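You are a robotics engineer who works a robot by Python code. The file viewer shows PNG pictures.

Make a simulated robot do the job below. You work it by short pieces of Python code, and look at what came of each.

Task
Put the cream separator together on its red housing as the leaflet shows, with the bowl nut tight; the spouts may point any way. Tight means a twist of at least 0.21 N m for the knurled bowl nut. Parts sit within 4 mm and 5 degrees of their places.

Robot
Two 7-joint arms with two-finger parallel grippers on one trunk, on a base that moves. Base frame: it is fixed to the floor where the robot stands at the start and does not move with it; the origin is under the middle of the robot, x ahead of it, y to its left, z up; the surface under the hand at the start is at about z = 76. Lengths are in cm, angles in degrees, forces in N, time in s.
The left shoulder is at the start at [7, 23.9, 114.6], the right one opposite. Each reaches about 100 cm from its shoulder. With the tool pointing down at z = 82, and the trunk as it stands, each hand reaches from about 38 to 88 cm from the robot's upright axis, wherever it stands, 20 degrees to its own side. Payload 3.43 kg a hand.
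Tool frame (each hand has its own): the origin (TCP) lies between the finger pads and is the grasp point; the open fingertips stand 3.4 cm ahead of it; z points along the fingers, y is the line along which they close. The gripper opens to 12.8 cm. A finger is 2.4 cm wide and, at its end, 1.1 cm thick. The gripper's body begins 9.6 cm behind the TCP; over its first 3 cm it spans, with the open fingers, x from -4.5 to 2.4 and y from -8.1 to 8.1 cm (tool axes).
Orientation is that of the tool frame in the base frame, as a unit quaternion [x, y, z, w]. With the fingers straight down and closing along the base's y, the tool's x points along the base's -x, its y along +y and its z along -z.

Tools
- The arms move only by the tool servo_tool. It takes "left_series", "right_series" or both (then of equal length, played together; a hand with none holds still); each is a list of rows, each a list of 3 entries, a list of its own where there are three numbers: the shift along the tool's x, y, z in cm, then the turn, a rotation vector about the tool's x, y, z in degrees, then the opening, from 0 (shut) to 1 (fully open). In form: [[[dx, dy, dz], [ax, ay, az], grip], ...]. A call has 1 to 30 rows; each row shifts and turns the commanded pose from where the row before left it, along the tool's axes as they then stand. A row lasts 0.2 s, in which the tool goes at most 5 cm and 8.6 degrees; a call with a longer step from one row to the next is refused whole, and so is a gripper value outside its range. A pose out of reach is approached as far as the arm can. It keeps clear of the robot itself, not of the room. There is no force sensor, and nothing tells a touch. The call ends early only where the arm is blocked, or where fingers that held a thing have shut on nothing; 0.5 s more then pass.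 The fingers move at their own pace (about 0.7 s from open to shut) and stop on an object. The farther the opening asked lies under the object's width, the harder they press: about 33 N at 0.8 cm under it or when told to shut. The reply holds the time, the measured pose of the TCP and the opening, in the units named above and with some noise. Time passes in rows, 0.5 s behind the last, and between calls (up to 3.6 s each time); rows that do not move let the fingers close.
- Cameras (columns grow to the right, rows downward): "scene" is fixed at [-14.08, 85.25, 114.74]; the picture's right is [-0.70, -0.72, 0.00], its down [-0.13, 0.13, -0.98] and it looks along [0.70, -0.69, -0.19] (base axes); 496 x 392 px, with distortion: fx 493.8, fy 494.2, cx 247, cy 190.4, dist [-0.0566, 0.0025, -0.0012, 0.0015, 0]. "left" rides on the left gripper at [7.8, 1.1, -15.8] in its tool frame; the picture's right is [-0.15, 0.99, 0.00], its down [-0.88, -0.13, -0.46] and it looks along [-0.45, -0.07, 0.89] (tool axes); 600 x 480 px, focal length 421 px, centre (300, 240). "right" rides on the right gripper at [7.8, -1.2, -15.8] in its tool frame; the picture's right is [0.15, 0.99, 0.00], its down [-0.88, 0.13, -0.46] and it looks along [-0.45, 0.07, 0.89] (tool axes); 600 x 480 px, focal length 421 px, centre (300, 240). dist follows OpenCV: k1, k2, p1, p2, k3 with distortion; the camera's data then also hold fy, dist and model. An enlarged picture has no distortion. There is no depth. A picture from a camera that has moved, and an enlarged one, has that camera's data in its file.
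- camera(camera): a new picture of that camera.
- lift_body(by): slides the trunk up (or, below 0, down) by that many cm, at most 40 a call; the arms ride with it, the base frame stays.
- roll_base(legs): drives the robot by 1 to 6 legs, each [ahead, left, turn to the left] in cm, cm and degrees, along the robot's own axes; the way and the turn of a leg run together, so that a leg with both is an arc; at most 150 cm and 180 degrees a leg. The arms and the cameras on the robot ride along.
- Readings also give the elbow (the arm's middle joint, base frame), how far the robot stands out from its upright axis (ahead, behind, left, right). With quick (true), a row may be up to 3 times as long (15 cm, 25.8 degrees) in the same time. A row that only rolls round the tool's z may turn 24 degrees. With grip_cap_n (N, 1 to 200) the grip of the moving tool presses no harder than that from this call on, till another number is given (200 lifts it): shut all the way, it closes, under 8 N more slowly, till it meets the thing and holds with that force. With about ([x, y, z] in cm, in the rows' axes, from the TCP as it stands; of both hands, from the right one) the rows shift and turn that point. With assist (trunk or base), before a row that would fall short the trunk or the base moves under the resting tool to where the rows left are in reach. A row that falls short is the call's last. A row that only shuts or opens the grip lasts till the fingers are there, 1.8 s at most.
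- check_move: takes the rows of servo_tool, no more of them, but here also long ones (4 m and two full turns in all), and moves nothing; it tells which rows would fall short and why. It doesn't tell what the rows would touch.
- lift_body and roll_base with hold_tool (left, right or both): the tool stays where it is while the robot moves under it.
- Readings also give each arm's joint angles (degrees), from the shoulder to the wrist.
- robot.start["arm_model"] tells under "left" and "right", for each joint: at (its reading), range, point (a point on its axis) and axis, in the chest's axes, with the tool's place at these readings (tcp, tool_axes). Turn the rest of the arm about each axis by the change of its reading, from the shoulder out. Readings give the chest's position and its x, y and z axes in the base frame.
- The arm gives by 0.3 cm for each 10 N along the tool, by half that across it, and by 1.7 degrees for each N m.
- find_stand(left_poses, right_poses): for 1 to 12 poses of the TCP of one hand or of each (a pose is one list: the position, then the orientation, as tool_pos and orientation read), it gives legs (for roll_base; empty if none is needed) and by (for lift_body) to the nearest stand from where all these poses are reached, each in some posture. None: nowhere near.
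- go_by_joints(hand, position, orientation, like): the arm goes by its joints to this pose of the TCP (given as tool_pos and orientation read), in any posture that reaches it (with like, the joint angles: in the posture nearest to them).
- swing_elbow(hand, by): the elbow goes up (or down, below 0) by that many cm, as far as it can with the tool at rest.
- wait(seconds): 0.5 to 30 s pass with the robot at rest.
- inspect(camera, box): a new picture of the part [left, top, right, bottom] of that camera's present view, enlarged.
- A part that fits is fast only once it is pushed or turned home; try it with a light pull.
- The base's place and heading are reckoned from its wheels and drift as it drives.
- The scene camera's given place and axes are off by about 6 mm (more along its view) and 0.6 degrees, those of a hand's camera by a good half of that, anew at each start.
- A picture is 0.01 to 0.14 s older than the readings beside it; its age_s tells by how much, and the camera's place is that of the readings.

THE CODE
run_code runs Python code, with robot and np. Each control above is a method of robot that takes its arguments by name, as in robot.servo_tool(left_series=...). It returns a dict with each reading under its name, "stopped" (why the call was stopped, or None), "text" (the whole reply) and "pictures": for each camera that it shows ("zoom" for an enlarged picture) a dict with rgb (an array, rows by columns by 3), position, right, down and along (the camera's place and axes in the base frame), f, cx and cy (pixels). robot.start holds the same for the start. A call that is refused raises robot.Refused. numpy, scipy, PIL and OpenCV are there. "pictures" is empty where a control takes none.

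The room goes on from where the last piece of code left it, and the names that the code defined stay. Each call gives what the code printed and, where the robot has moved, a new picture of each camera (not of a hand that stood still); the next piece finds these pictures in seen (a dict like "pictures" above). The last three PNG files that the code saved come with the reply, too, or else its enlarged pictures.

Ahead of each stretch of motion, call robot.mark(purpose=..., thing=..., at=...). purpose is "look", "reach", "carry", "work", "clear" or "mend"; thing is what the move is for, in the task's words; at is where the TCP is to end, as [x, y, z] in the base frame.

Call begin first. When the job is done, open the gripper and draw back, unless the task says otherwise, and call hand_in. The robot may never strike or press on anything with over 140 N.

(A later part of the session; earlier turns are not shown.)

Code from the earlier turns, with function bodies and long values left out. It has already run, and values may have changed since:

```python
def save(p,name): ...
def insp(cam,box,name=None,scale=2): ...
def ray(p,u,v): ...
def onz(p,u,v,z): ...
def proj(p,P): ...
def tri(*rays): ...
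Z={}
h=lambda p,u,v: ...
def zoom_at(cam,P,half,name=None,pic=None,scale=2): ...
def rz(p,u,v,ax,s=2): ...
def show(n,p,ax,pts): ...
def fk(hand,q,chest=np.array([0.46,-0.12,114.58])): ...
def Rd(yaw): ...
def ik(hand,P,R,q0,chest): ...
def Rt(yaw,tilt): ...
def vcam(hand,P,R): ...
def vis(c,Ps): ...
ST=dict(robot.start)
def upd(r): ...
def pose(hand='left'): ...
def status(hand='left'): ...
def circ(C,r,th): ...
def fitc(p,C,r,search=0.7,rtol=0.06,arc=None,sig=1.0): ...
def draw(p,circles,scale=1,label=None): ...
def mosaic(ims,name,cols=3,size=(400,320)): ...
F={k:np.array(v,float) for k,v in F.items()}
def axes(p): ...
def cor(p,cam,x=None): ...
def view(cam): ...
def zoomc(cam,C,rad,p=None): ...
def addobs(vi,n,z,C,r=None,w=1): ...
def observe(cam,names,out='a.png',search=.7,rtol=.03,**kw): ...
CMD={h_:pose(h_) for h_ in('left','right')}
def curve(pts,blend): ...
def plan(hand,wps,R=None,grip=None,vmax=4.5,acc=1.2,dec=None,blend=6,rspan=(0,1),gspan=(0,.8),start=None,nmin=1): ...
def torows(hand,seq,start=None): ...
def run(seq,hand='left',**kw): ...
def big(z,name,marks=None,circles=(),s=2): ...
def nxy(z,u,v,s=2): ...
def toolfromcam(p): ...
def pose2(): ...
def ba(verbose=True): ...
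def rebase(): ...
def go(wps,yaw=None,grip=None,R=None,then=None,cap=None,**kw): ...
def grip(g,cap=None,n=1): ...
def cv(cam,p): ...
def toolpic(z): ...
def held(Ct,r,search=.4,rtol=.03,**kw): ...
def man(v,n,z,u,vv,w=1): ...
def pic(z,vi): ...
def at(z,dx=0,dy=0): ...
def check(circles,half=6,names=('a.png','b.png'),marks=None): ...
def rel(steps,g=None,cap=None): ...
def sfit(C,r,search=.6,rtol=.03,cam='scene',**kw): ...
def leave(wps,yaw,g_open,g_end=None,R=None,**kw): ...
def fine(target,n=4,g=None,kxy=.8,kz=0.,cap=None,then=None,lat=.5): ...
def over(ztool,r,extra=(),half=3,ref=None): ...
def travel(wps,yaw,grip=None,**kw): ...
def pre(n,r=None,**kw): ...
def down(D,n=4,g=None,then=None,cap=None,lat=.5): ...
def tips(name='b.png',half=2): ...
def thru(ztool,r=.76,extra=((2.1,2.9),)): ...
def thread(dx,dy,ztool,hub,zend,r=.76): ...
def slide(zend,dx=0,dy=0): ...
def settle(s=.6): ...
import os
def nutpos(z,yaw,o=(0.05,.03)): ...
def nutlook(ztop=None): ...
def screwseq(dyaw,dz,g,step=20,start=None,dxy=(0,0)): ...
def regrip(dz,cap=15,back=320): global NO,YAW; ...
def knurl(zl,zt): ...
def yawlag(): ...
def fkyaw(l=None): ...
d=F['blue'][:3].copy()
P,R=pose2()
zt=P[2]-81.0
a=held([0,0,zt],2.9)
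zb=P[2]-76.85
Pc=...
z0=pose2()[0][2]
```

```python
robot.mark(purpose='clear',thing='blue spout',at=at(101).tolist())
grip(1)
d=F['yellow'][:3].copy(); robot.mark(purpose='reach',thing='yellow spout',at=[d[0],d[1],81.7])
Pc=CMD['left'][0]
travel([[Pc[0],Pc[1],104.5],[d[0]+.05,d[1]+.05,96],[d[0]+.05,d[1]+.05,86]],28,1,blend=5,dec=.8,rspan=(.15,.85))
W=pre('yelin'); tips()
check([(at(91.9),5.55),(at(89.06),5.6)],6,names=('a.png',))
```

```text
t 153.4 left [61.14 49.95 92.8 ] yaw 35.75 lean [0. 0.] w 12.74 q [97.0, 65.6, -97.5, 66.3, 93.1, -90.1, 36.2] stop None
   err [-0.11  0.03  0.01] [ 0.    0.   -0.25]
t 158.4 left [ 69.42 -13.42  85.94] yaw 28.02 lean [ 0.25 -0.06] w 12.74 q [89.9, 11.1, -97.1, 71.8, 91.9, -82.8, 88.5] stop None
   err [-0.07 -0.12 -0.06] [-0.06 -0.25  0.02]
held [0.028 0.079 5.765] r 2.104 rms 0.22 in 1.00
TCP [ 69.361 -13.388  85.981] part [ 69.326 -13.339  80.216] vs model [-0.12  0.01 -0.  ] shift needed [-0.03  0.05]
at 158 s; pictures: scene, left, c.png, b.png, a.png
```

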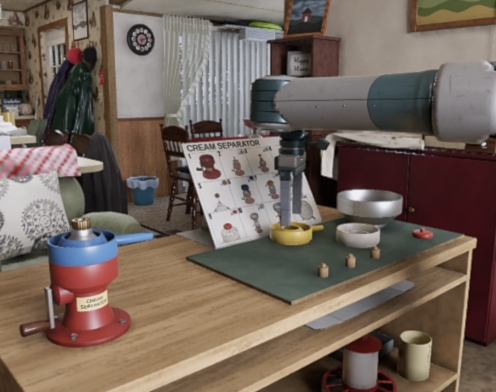

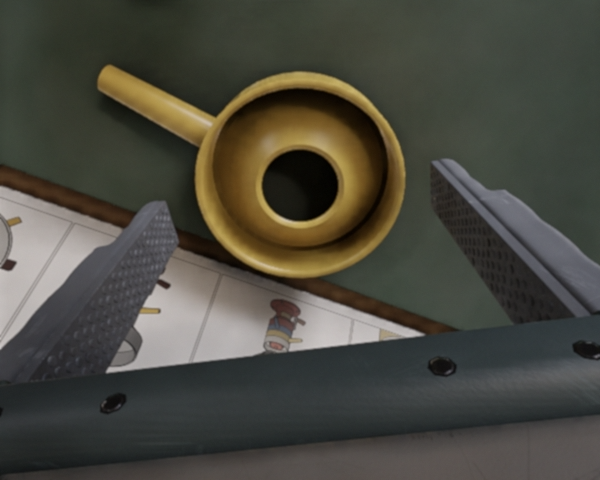

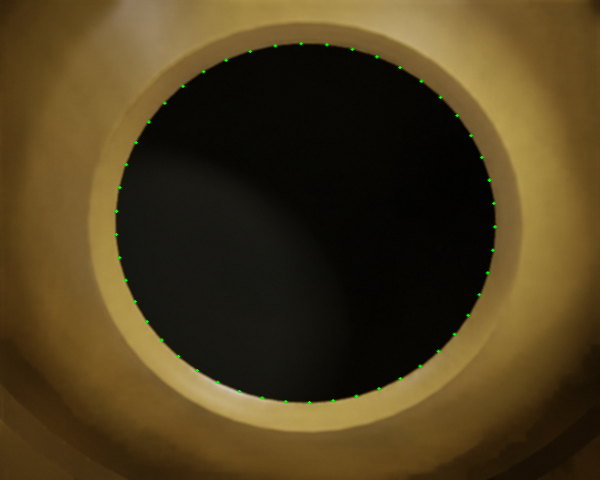

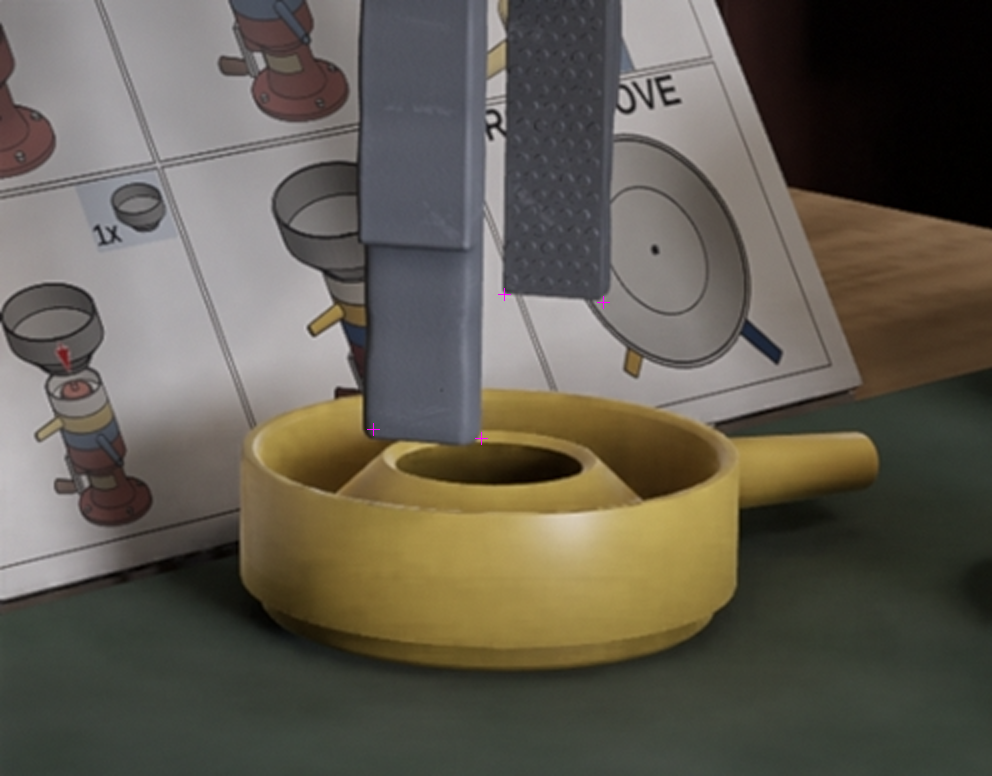

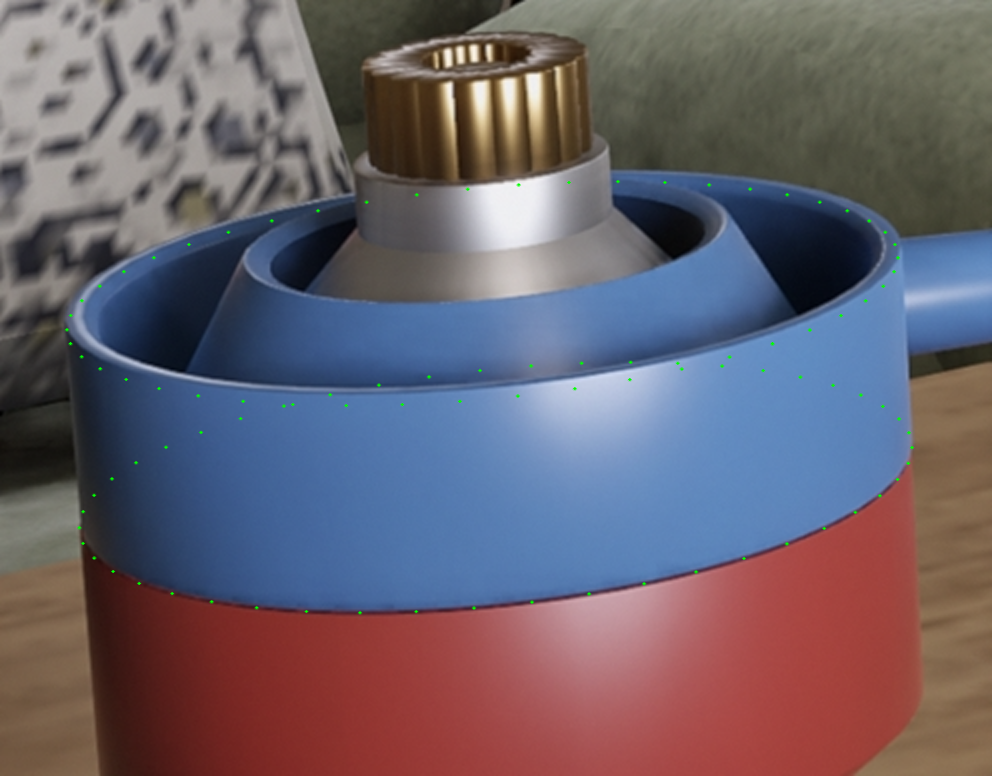

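```python
down([-.08,.0,-4.25],n=5,then=0,cap=25); P,R=pose2(); zt=P[2]-80.2; a=held([0,0,zt],2.1); zb=P[2]-76.85; print(zt,zb)
if 10.8<ST['left_width']<11.5:
    robot.mark(purpose='carry',thing='yellow spout',at=at(96.1).tolist())
    Pc=CMD['left'][0]; o=np.array([.07,.03,0])-Rd(-25)@[a[0][0],a[0][1],0]
    travel([[Pc[0],Pc[1],94],at(104.5,1.5,-17),at(104.5,*o[:2]),at(91.95+.9+zb,*o[:2])],-25,blend=5,dec=.6,rspan=(.1,.85))
    W=over(zt,2.1,[(-.25,5.58),(2.65,5.58)],6,ref=[(at(91.95),5.58)])
    n=held([0,0,pose2()[0][2]-95.21],.735); c=held([0,0,zt],2.1); print('shift needed',pose2()[1]@((n[0]-c[0])*[1,1,0]))
```

```text
t 161.2 left [ 69.45 -13.39  81.64] yaw 27.91 lean [ 0.03 -0.11] w 11.04 q [86.4, 10.5, -97.9, 70.1, 89.3, -80.4, 87.7] stop None
   err [ 0.04 -0.09 -0.11] [-0.11 -0.03 -0.09]
held [0.116 0.    1.481] r 2.105 rms 0.25 in 1.00
1.4806367388248276 4.830636738824836
t 166.9 left [60.98 50.03 97.64] yaw -25.07 lean [0.25 0.06] w 11.04 q [99.9, 65.6, -93.5, 66.0, 91.5, -96.2, -24.9] stop None
   err [-0.07  0.2  -0.04] [ 0.06 -0.25 -0.07]
held [ 0.11  -0.     1.481] r 2.106 rms 0.21 in 1.00
TCP [60.998 49.951 97.676] part [60.906 49.998 96.195] off [0.03 0.15]
held [ 0.044 -0.193  2.466] r 0.729 rms 0.55 in 0.71
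held [ 0.11  -0.     1.481] r 2.106 rms 0.21 in 1.00
shift needed [-0.022 -0.202 -0.   ]
at 167 s; pictures: scene, left, a.png, b.png, c.png
```

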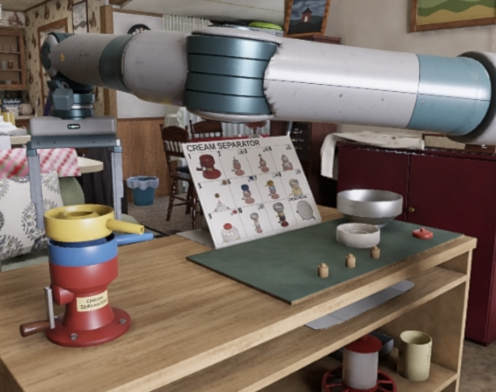

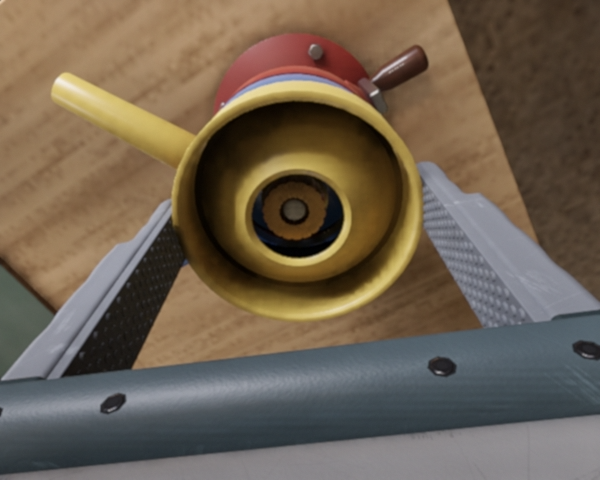

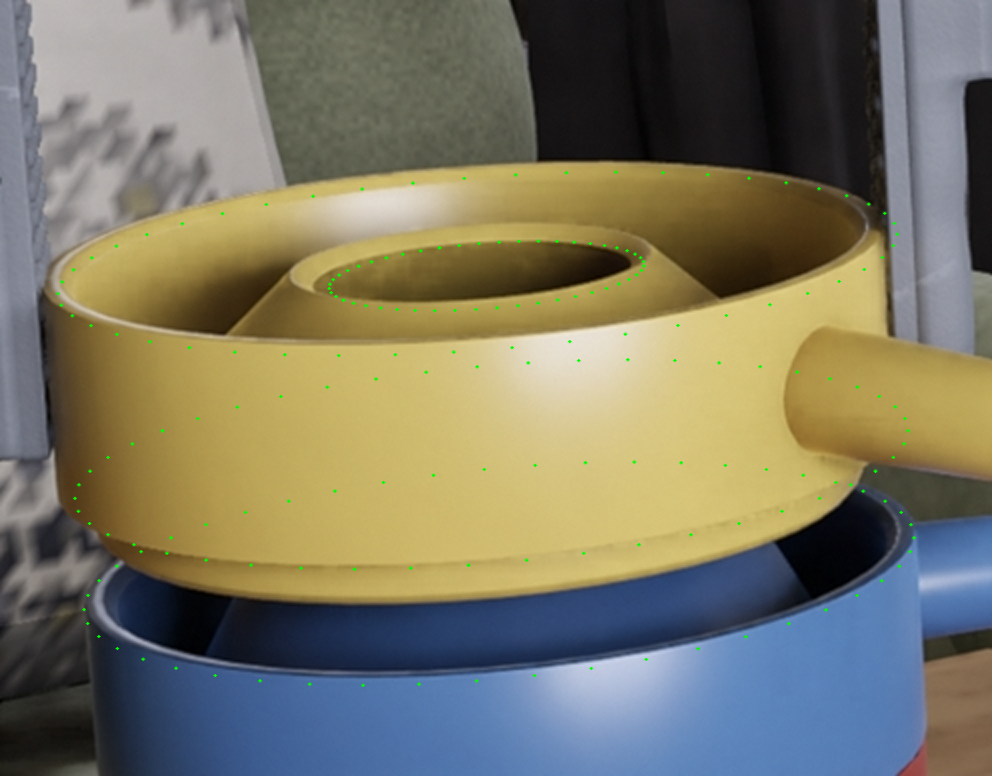

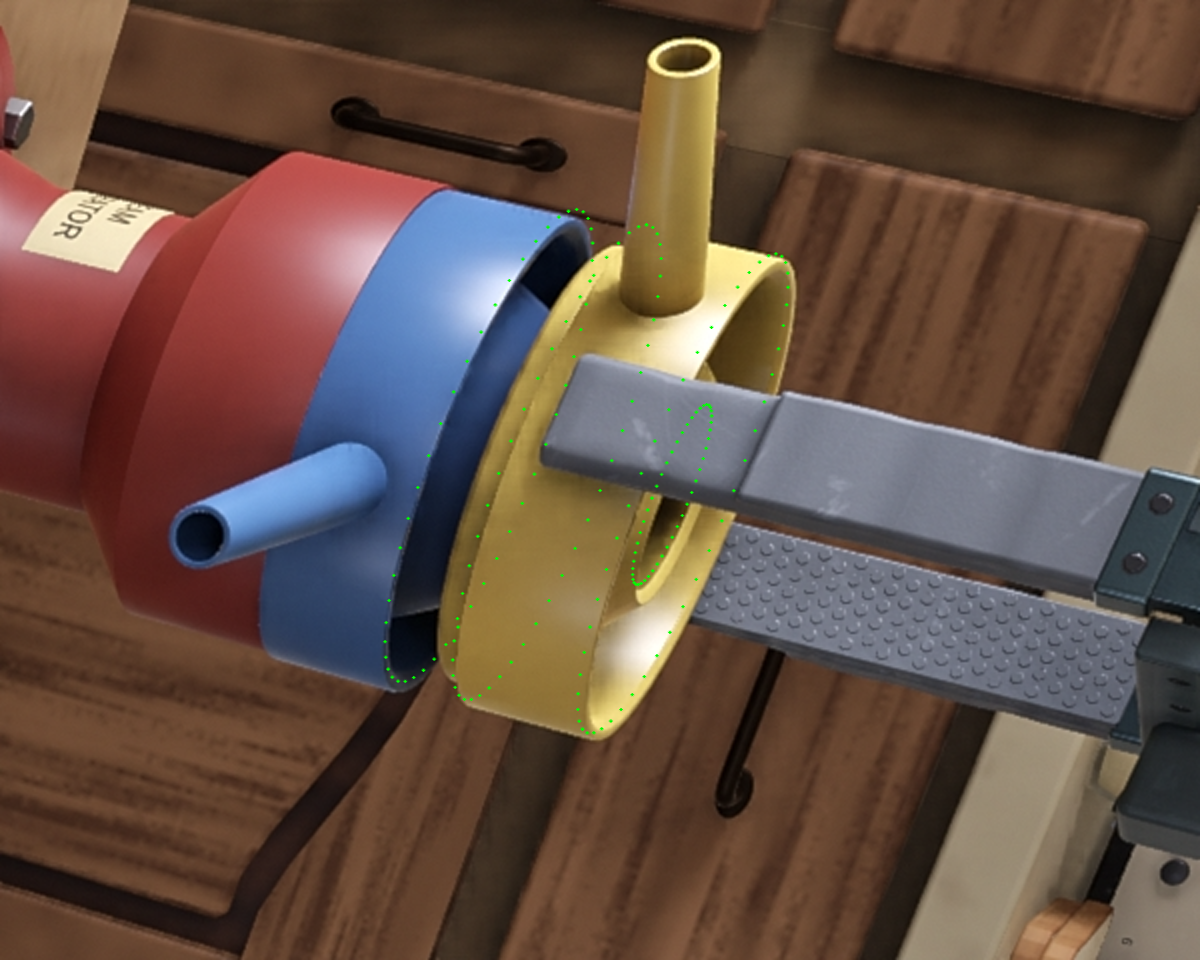

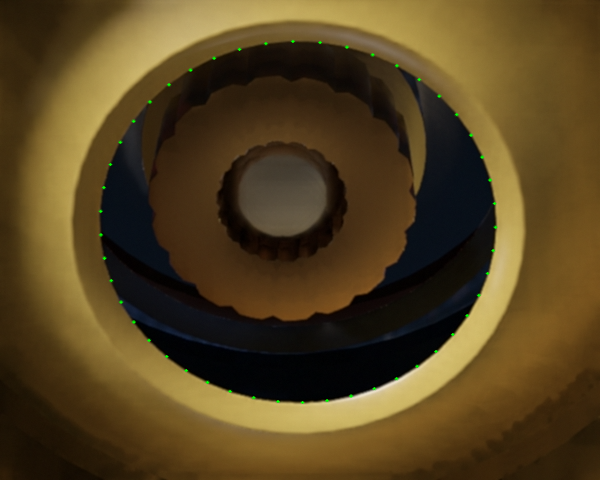

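```python
z0=pose2()[0][2]
rel([(-.02,-.14,-.5),(0,0,-.45),(0,0,-.35),(0,0,-.25),(0,0,-.2)]); print('sank',z0-pose2()[0][2])
W=over(zt,2.1,[(-.3,5.58)],6,ref=[(at(92.0),5.58)]); os.remove('c.png')
```

```text
t 168.1 left [61.06 49.65 96.2 ] yaw -25.07 lean [ 0.22 -0.05] w 11.04 q [98.1, 65.9, -93.4, 66.9, 91.6, -94.7, -24.2] stop None
   err [ 0.03 -0.04  0.27] [-0.05 -0.22 -0.07]
sank 1.4988643093974758
held [0.109 0.001 1.481] r 2.109 rms 0.31 in 0.95
TCP [61.024 49.64  96.177] part [60.931 49.684 94.696] off [ 0.05 -0.17]
at 168 s; pictures: scene, left, a.png, b.png
```

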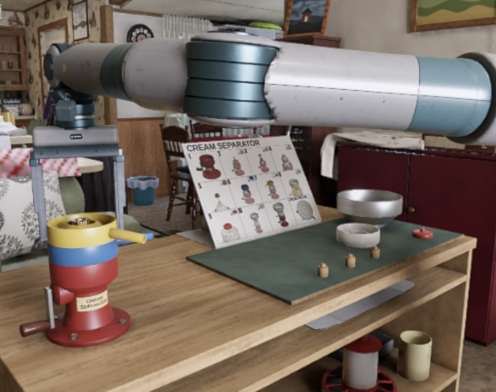

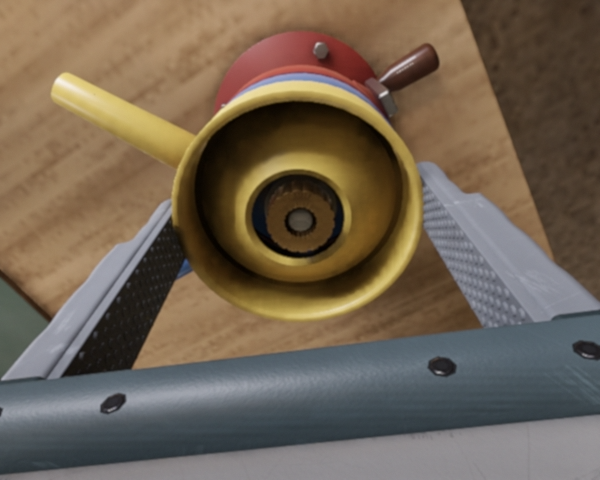

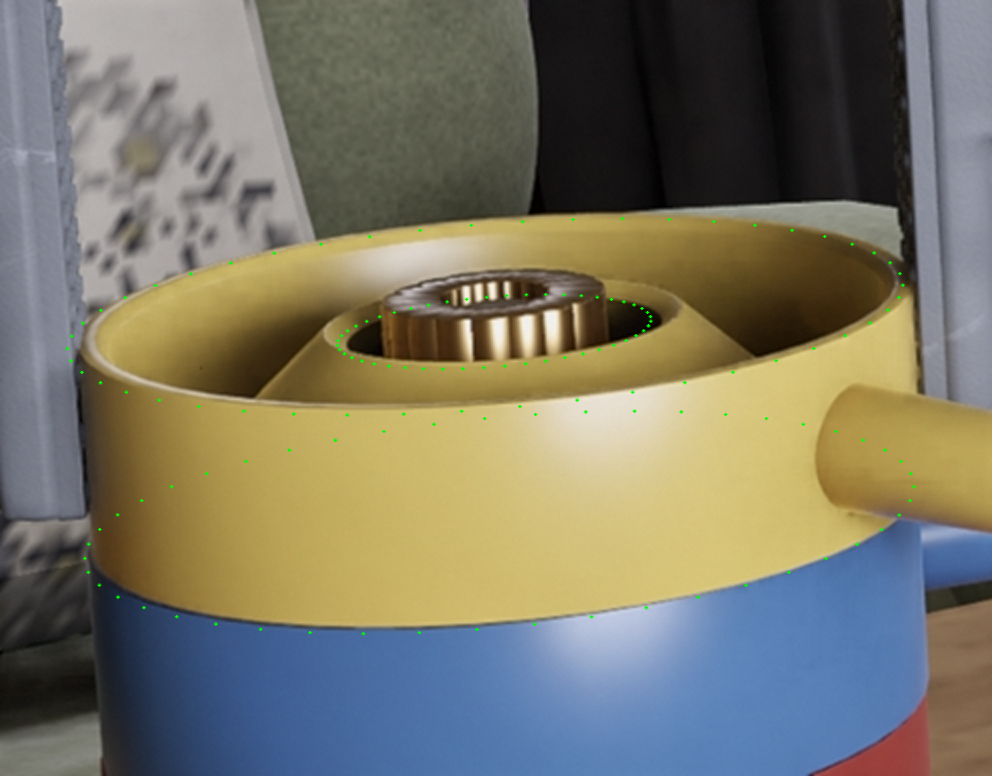

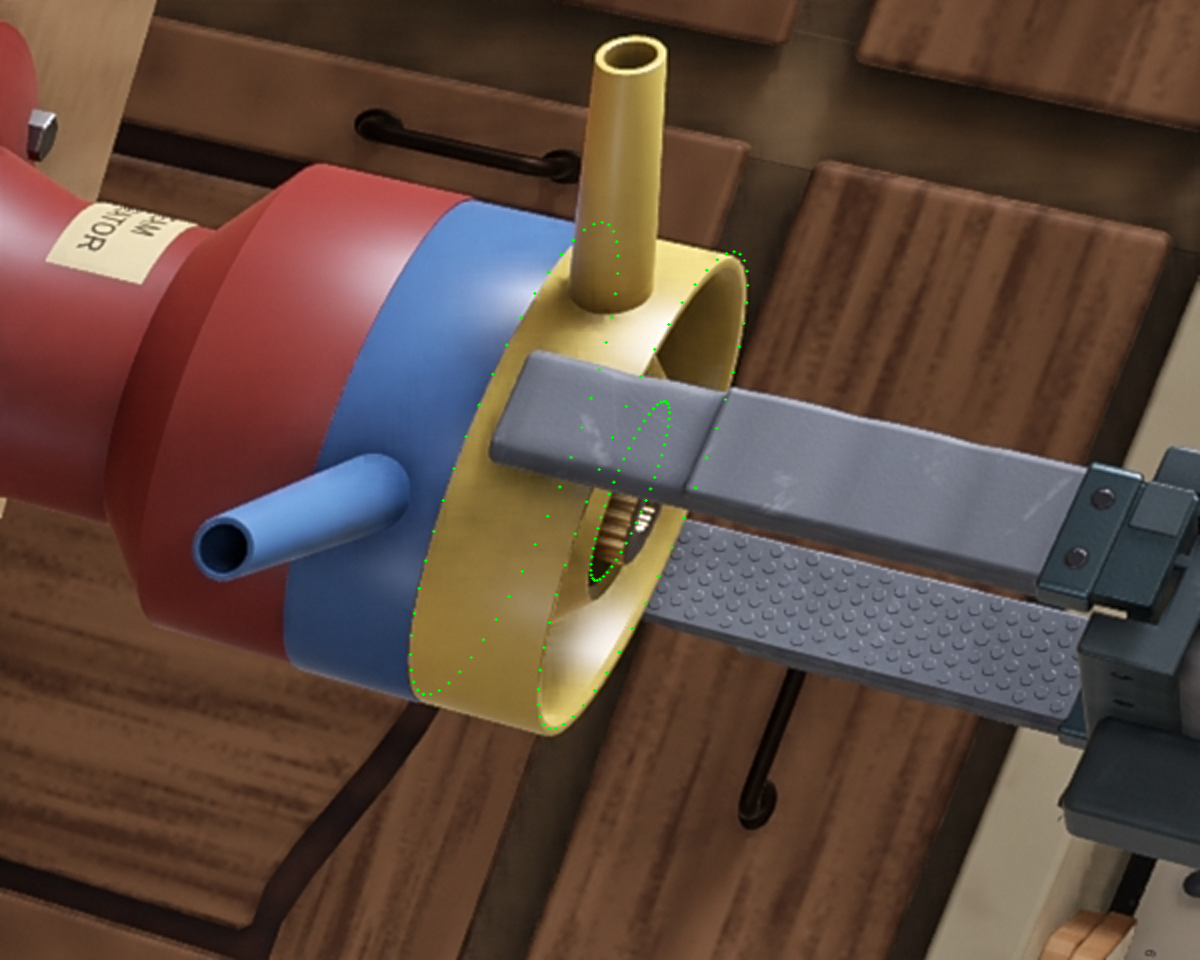

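```python
robot.mark(purpose='clear',thing='yellow spout',at=at(101).tolist())
rel([(0,.05,.2,0,1),(0,0,0,0,1)])
d=F['white'][:3].copy(); robot.mark(purpose='reach',thing='white float chamber',at=[d[0],d[1],81.8])
Pc=CMD['left'][0]
travel([[Pc[0],Pc[1],105],[d[0]+.15,d[1]+.05,96],[d[0]+.15,d[1]+.05,86.3]],-25,1,blend=5,dec=.8)
W=pre('white',5.6,rtol=.015); tips()
check([(at(95.05),5.55),(at(92.03),5.58)],6,names=('a.png',))
```

```text
t 168.6 left [61.   49.54 95.87] yaw -25.07 lean [-0.05 -0.22] w 12.81 q [98.0, 65.8, -93.4, 66.6, 91.6, -94.7, -24.4] stop None
   err [-0.03 -0.2  -0.26] [-0.22  0.05 -0.07]
t 174.8 left [ 55.2  -23.97  86.35] yaw -25.18 lean [ 0.11 -0.02] w 12.81 q [91.1, 4.8, -97.3, 92.0, 90.6, -82.6, 61.8] stop None
   err [-0.19  0.02  0.05] [-0.02 -0.11 -0.18]
held [ 0.119 -0.151  5.644] r 5.612 rms 0.28 in 0.87
TCP [ 55.262 -23.966  86.409] part [ 55.103 -24.06   80.765] vs model [-0.14 -0.02 -0.  ] shift needed [-0.16 -0.09]
at 175 s; pictures: scene, left, c.png, b.png, a.png
```

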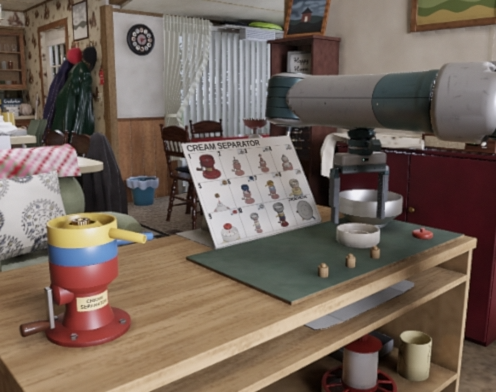

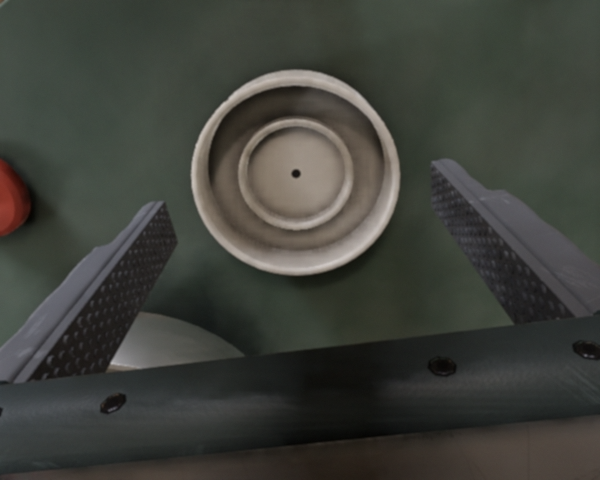

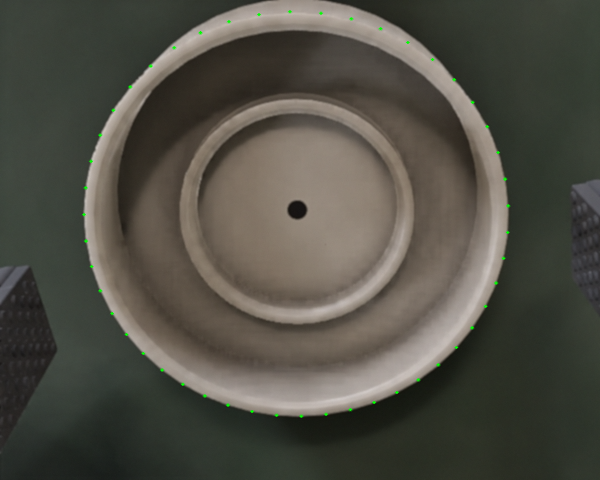

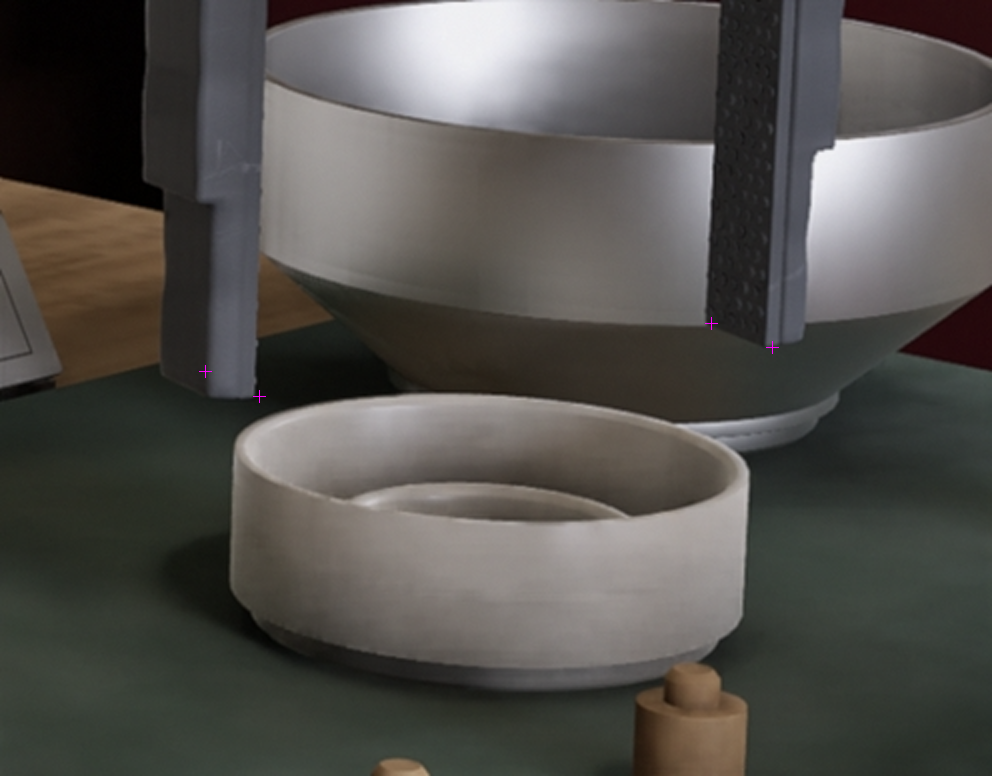

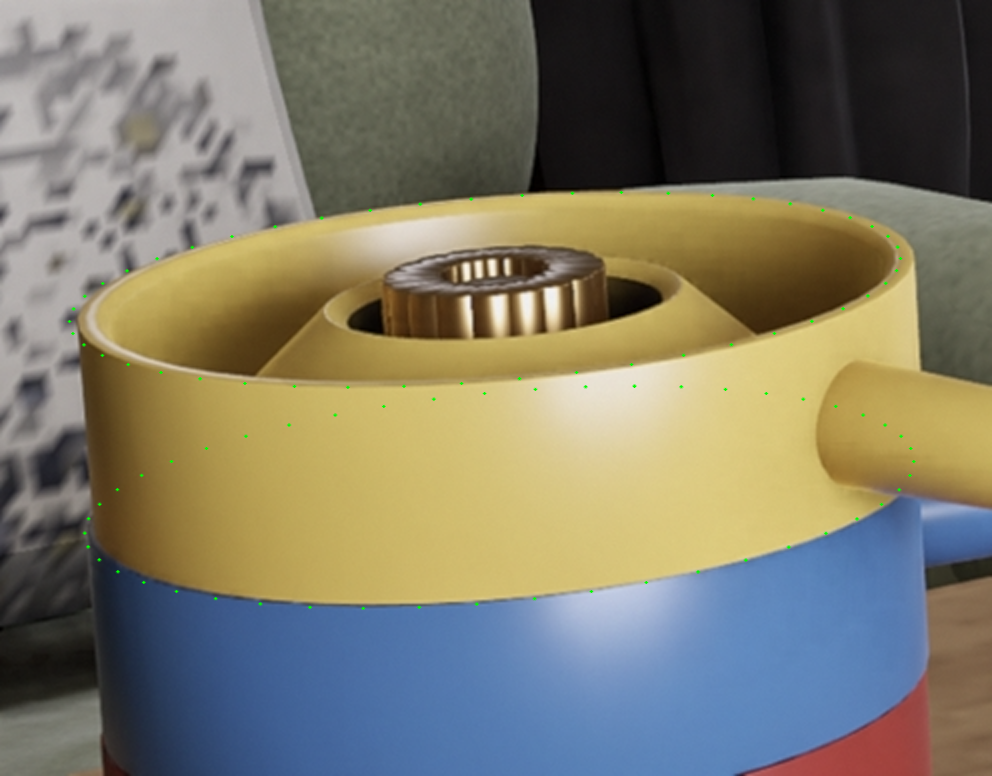

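```python
down([-.16,-.07,-4.55],n=5,then=0,cap=25); P,R=pose2(); zt=P[2]-80.76; a=held([0,0,zt],5.6,rtol=.015); zb=P[2]-76.85; print(zt,zb)
if 10.8<ST['left_width']<11.5:
    robot.mark(purpose='carry',thing='white float chamber',at=at(99.4).tolist())
    Pc=CMD['left'][0]; o=np.array([.03,-.02,0])-Rd(-25)@[a[0][0],0,0]
    travel([[Pc[0],Pc[1],94],at(105,-1,-17),at(105,*o[:2]),at(95.08+.9+zb,*o[:2])],-25,blend=5,dec=.6)
    W=over(zt,5.6,[(3.3,5.58)],6,ref=[(at(95.08),5.58)])
```

```text
t 176.9 left [ 55.15 -24.03  81.78] yaw -25.07 lean [-0.09  0.14] w 11.16 q [87.6, 4.1, -100.2, 90.7, 87.2, -79.7, 61.9] stop None
   err [-0.08  0.03  0.03] [ 0.14  0.09 -0.07]
held [-0.023  0.002  1.053] r 5.614 rms 0.38 in 0.80
1.0530650463201 4.963065046320111
t 183.0 left [ 60.78  49.87 100.76] yaw -25.07 lean [ 0.11 -0.02] w 11.15 q [102.3, 65.1, -92.2, 65.3, 91.0, -100.0, -25.0] stop None
   err [-0.11  0.03 -0.18] [-0.02 -0.11 -0.07]
held [-0.039 -0.009  1.053] r 5.582 rms 0.47 in 0.78
TCP [ 60.821  49.848 100.758] part [60.855 49.823 99.705] off [-0.03 -0.03]
at 183 s; pictures: scene, left, a.png, b.png, c.png
```

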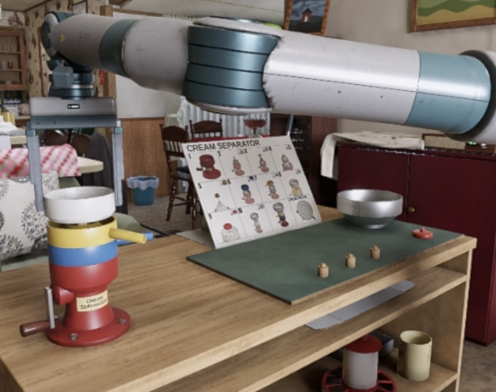

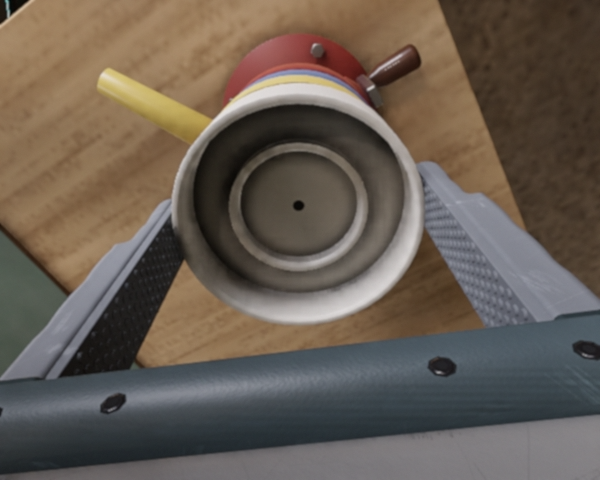

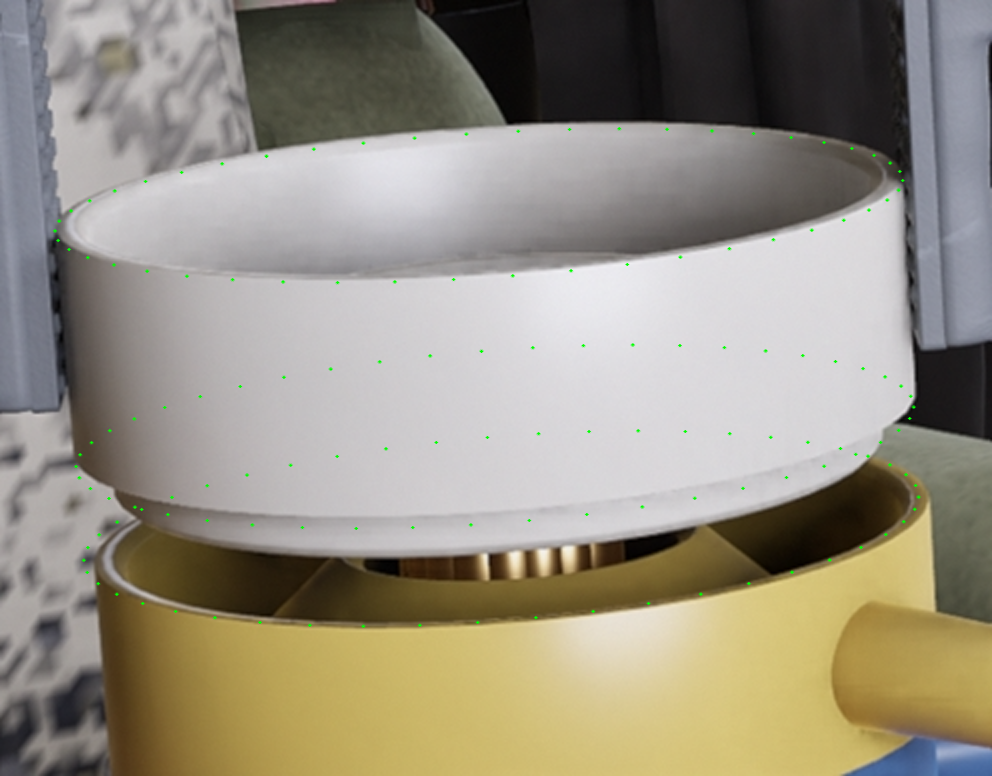

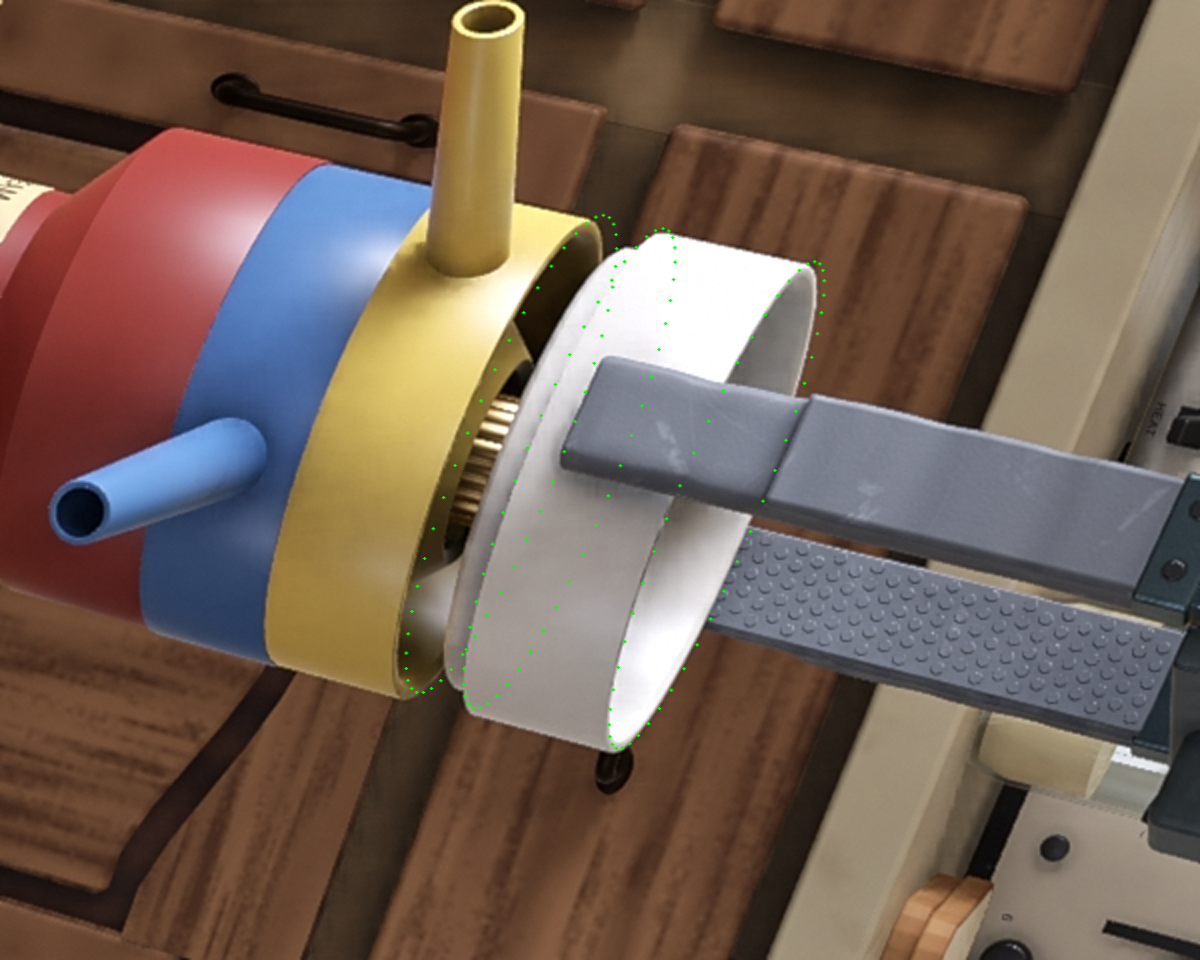

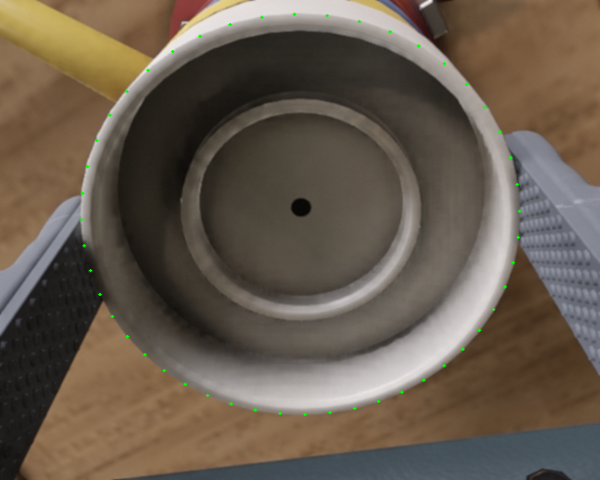

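```python
z0=pose2()[0][2]
rel([(.03,-.01,-.5),(0,0,-.45),(0,0,-.35),(0,0,-.22),(0,0,-.15)]); print('sank',z0-pose2()[0][2])
W=over(zt,5.6,[],6,ref=[(at(95.08),5.58)])
P,R=pose2(); zl=toolpic(zoomc('left',W,6)); big(zl,'c.png'); Z['wh']=zl; PW=P
```

```text
t 184.5 left [60.81 49.77 99.3 ] yaw -25.07 lean [0.14 0.09] w 11.15 q [100.6, 65.7, -92.1, 66.4, 90.9, -98.4, -24.6] stop None
   err [-0.11 -0.06  0.03] [ 0.09 -0.14 -0.07]
sank 1.5062617988166949
held [-0.041 -0.005  1.053] r 5.582 rms 0.42 in 0.74
TCP [60.765 49.751 99.252] part [60.802 49.73  98.199] off [-0.08 -0.12]
at 185 s; pictures: scene, left, a.png, b.png, c.png
```

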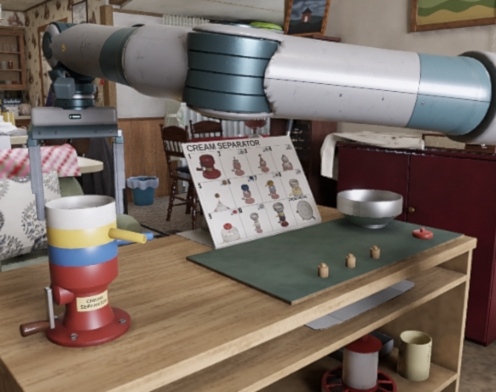

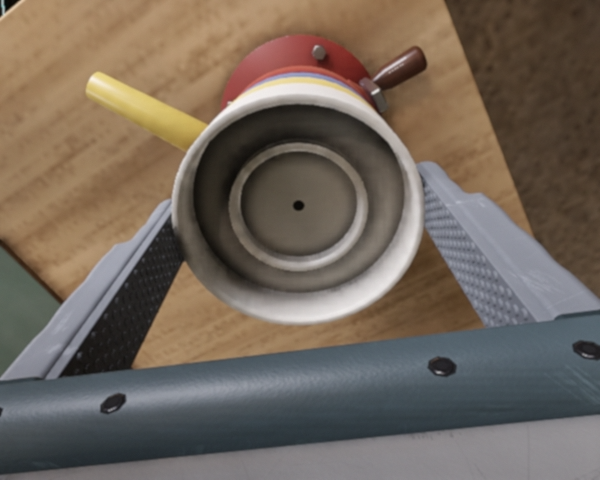

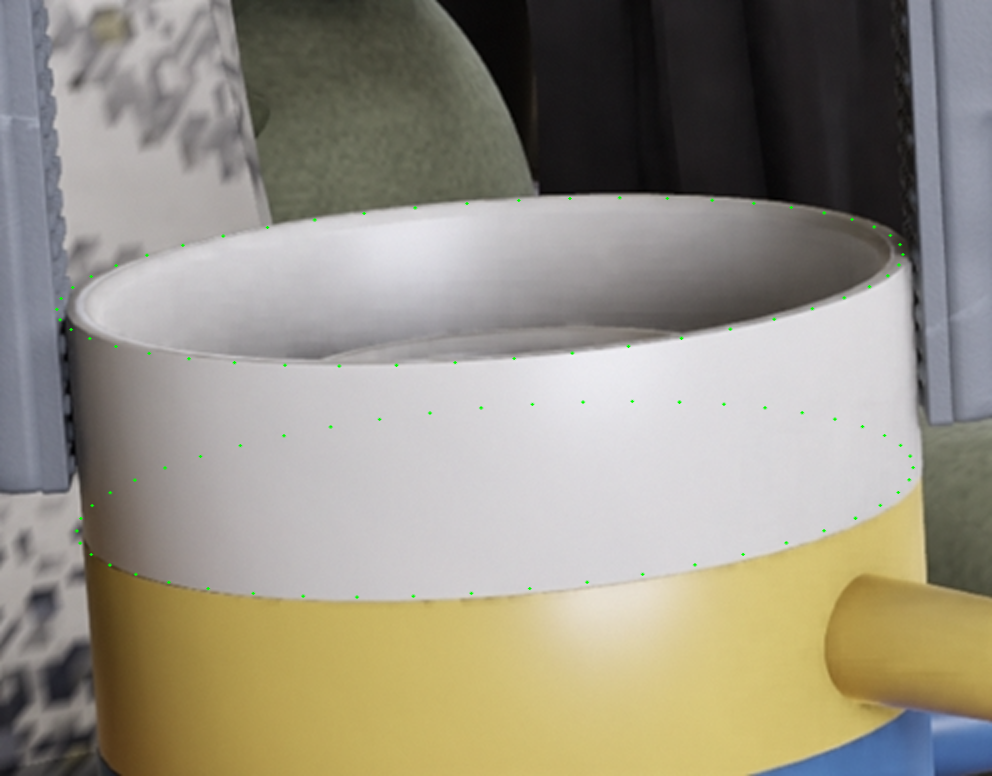

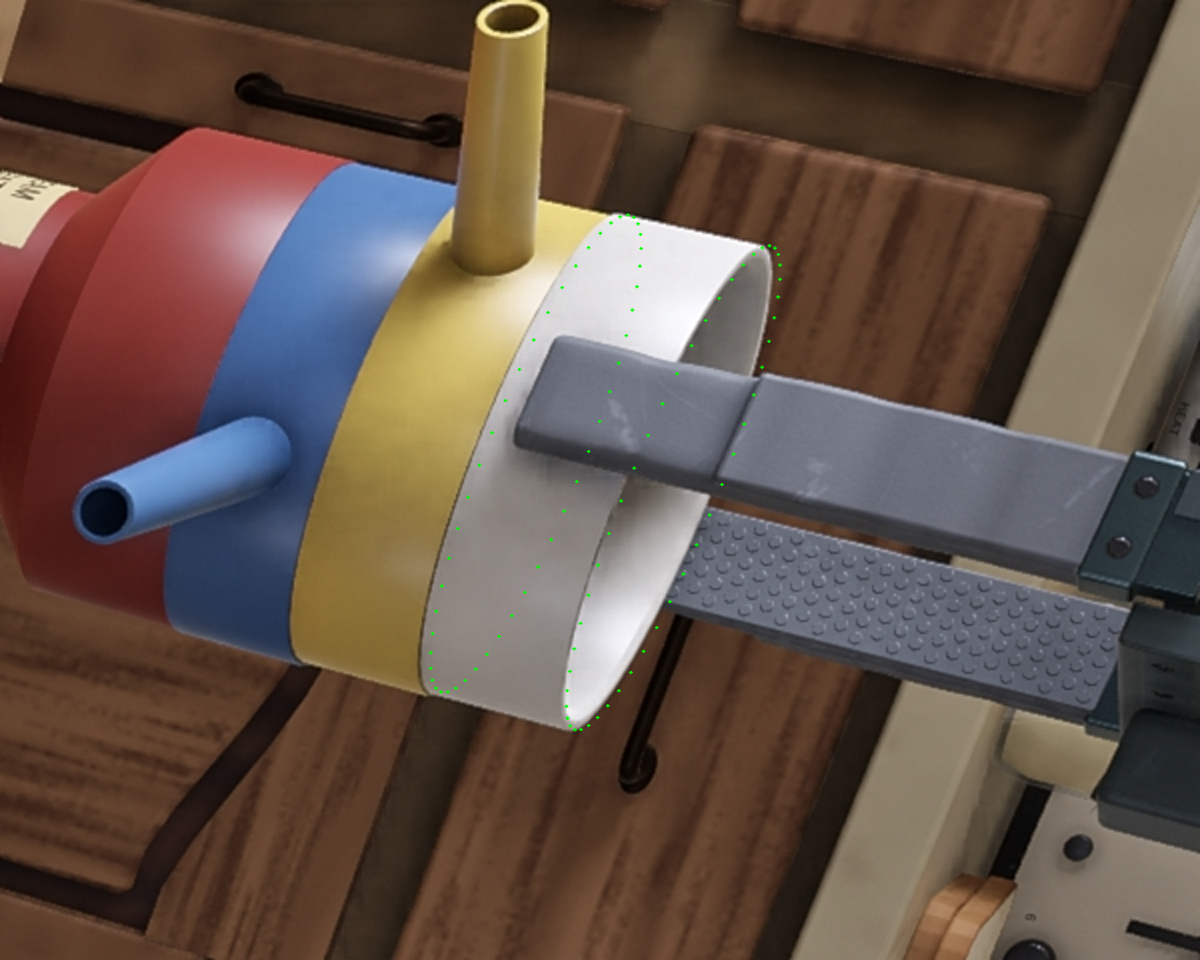

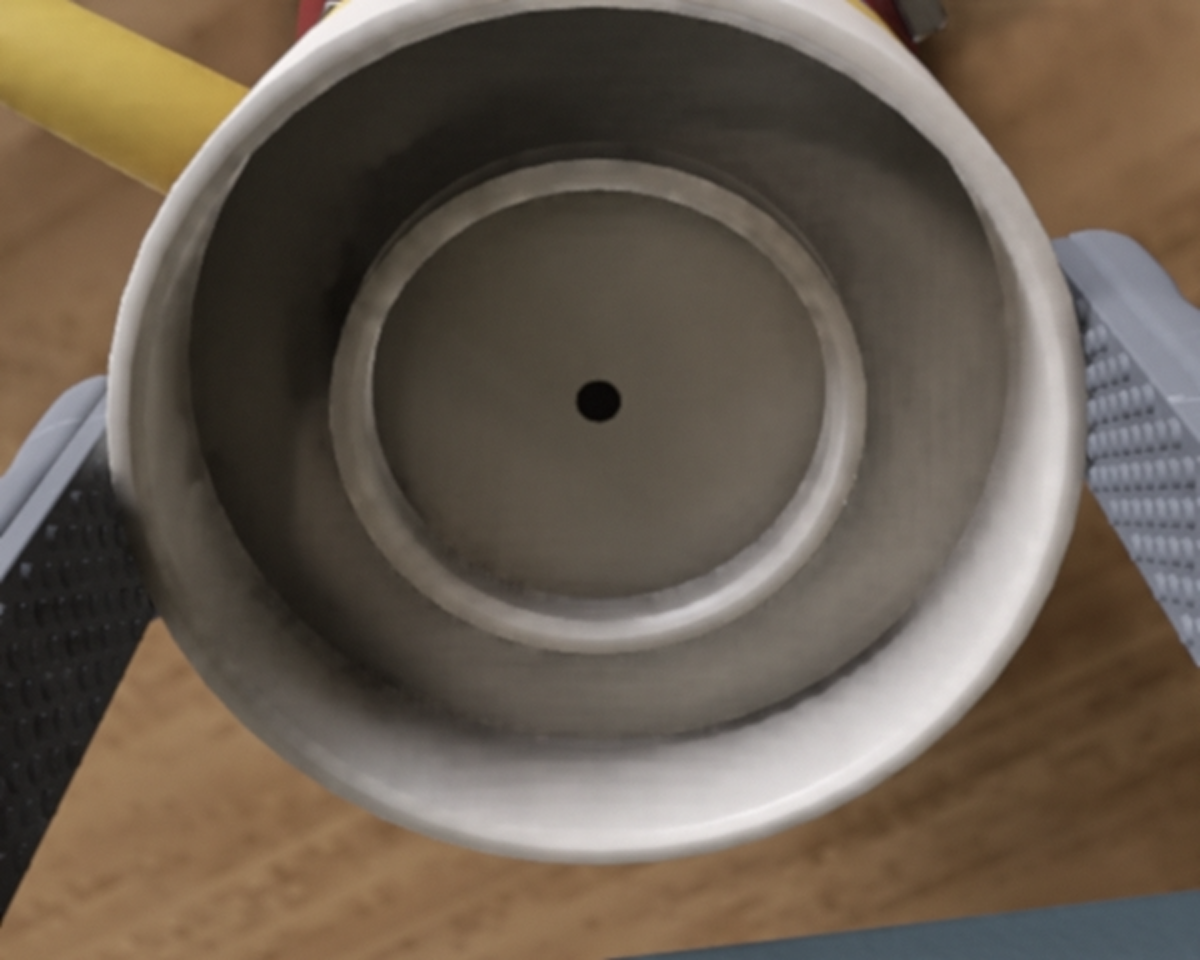

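```python
r_,zf=rz(Z['wh'],598,401,(-.04,0)); print('floor z',PW[2]-zf, 'ring inner r',np.linalg.norm(onz(Z['wh'],374/2,385/2,zf)-onz(Z['wh'],825/2,385/2,zf))/2)
ZF=PW[2]-zf
robot.mark(purpose='clear',thing='white float chamber',at=at(104).tolist())
rel([(0,0,.15,0,1),(0,0,0,0,1)])
d=F['float'][:3].copy(); robot.mark(purpose='reach',thing='red float',at=(d+[0,0,2.5]).tolist())
Pc=CMD['left'][0]
sq=plan('left',[[Pc[0],Pc[1],108],[d[0]+.25,d[1]+.05,94],d+[.25,.05,5.3]],Rd(-25),.25,blend=5,dec=.8,gspan=(.25,.8))
c=robot.check_move(left_series=torows('left',sq)[:30]); print(len(sq),c['text'])
if 'every row' in c['text']:
    run(sq); W=pre('float',.63); tips(); check([(at(98.2),5.58),(at(95.05),5.58)],6,names=('a.png',))
```

```text
floor z 95.91219296719507 ring inner r 2.863851858828118
t 185.0 left [60.66 49.9  99.28] yaw -25.07 lean [0.14 0.09] w 12.81 q [100.7, 65.7, -92.0, 66.4, 90.9, -98.6, -24.5] stop None
   err [-0.26  0.07 -0.14] [ 0.09 -0.14 -0.07]
29 every row is in reach
t 191.7 left [ 45.84 -41.67  84.54] yaw -25.07 lean [ 0.09 -0.14] w 3.17 q [90.8, -19.2, -100.0, 78.3, 92.5, -79.9, 72.1] stop None
   err [-0.02 -0.23  0.  ] [-0.14 -0.09 -0.07]
held [0.434 0.037 5.33 ] r 0.606 rms 0.23 in 0.85
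TCP [ 45.854 -41.647  84.568] part [ 45.487 -41.434  79.237] vs model [-0.13  0.05 -0.  ] shift needed [-0.37  0.21]
at 192 s; pictures: scene, left, c.png, b.png, a.png
```

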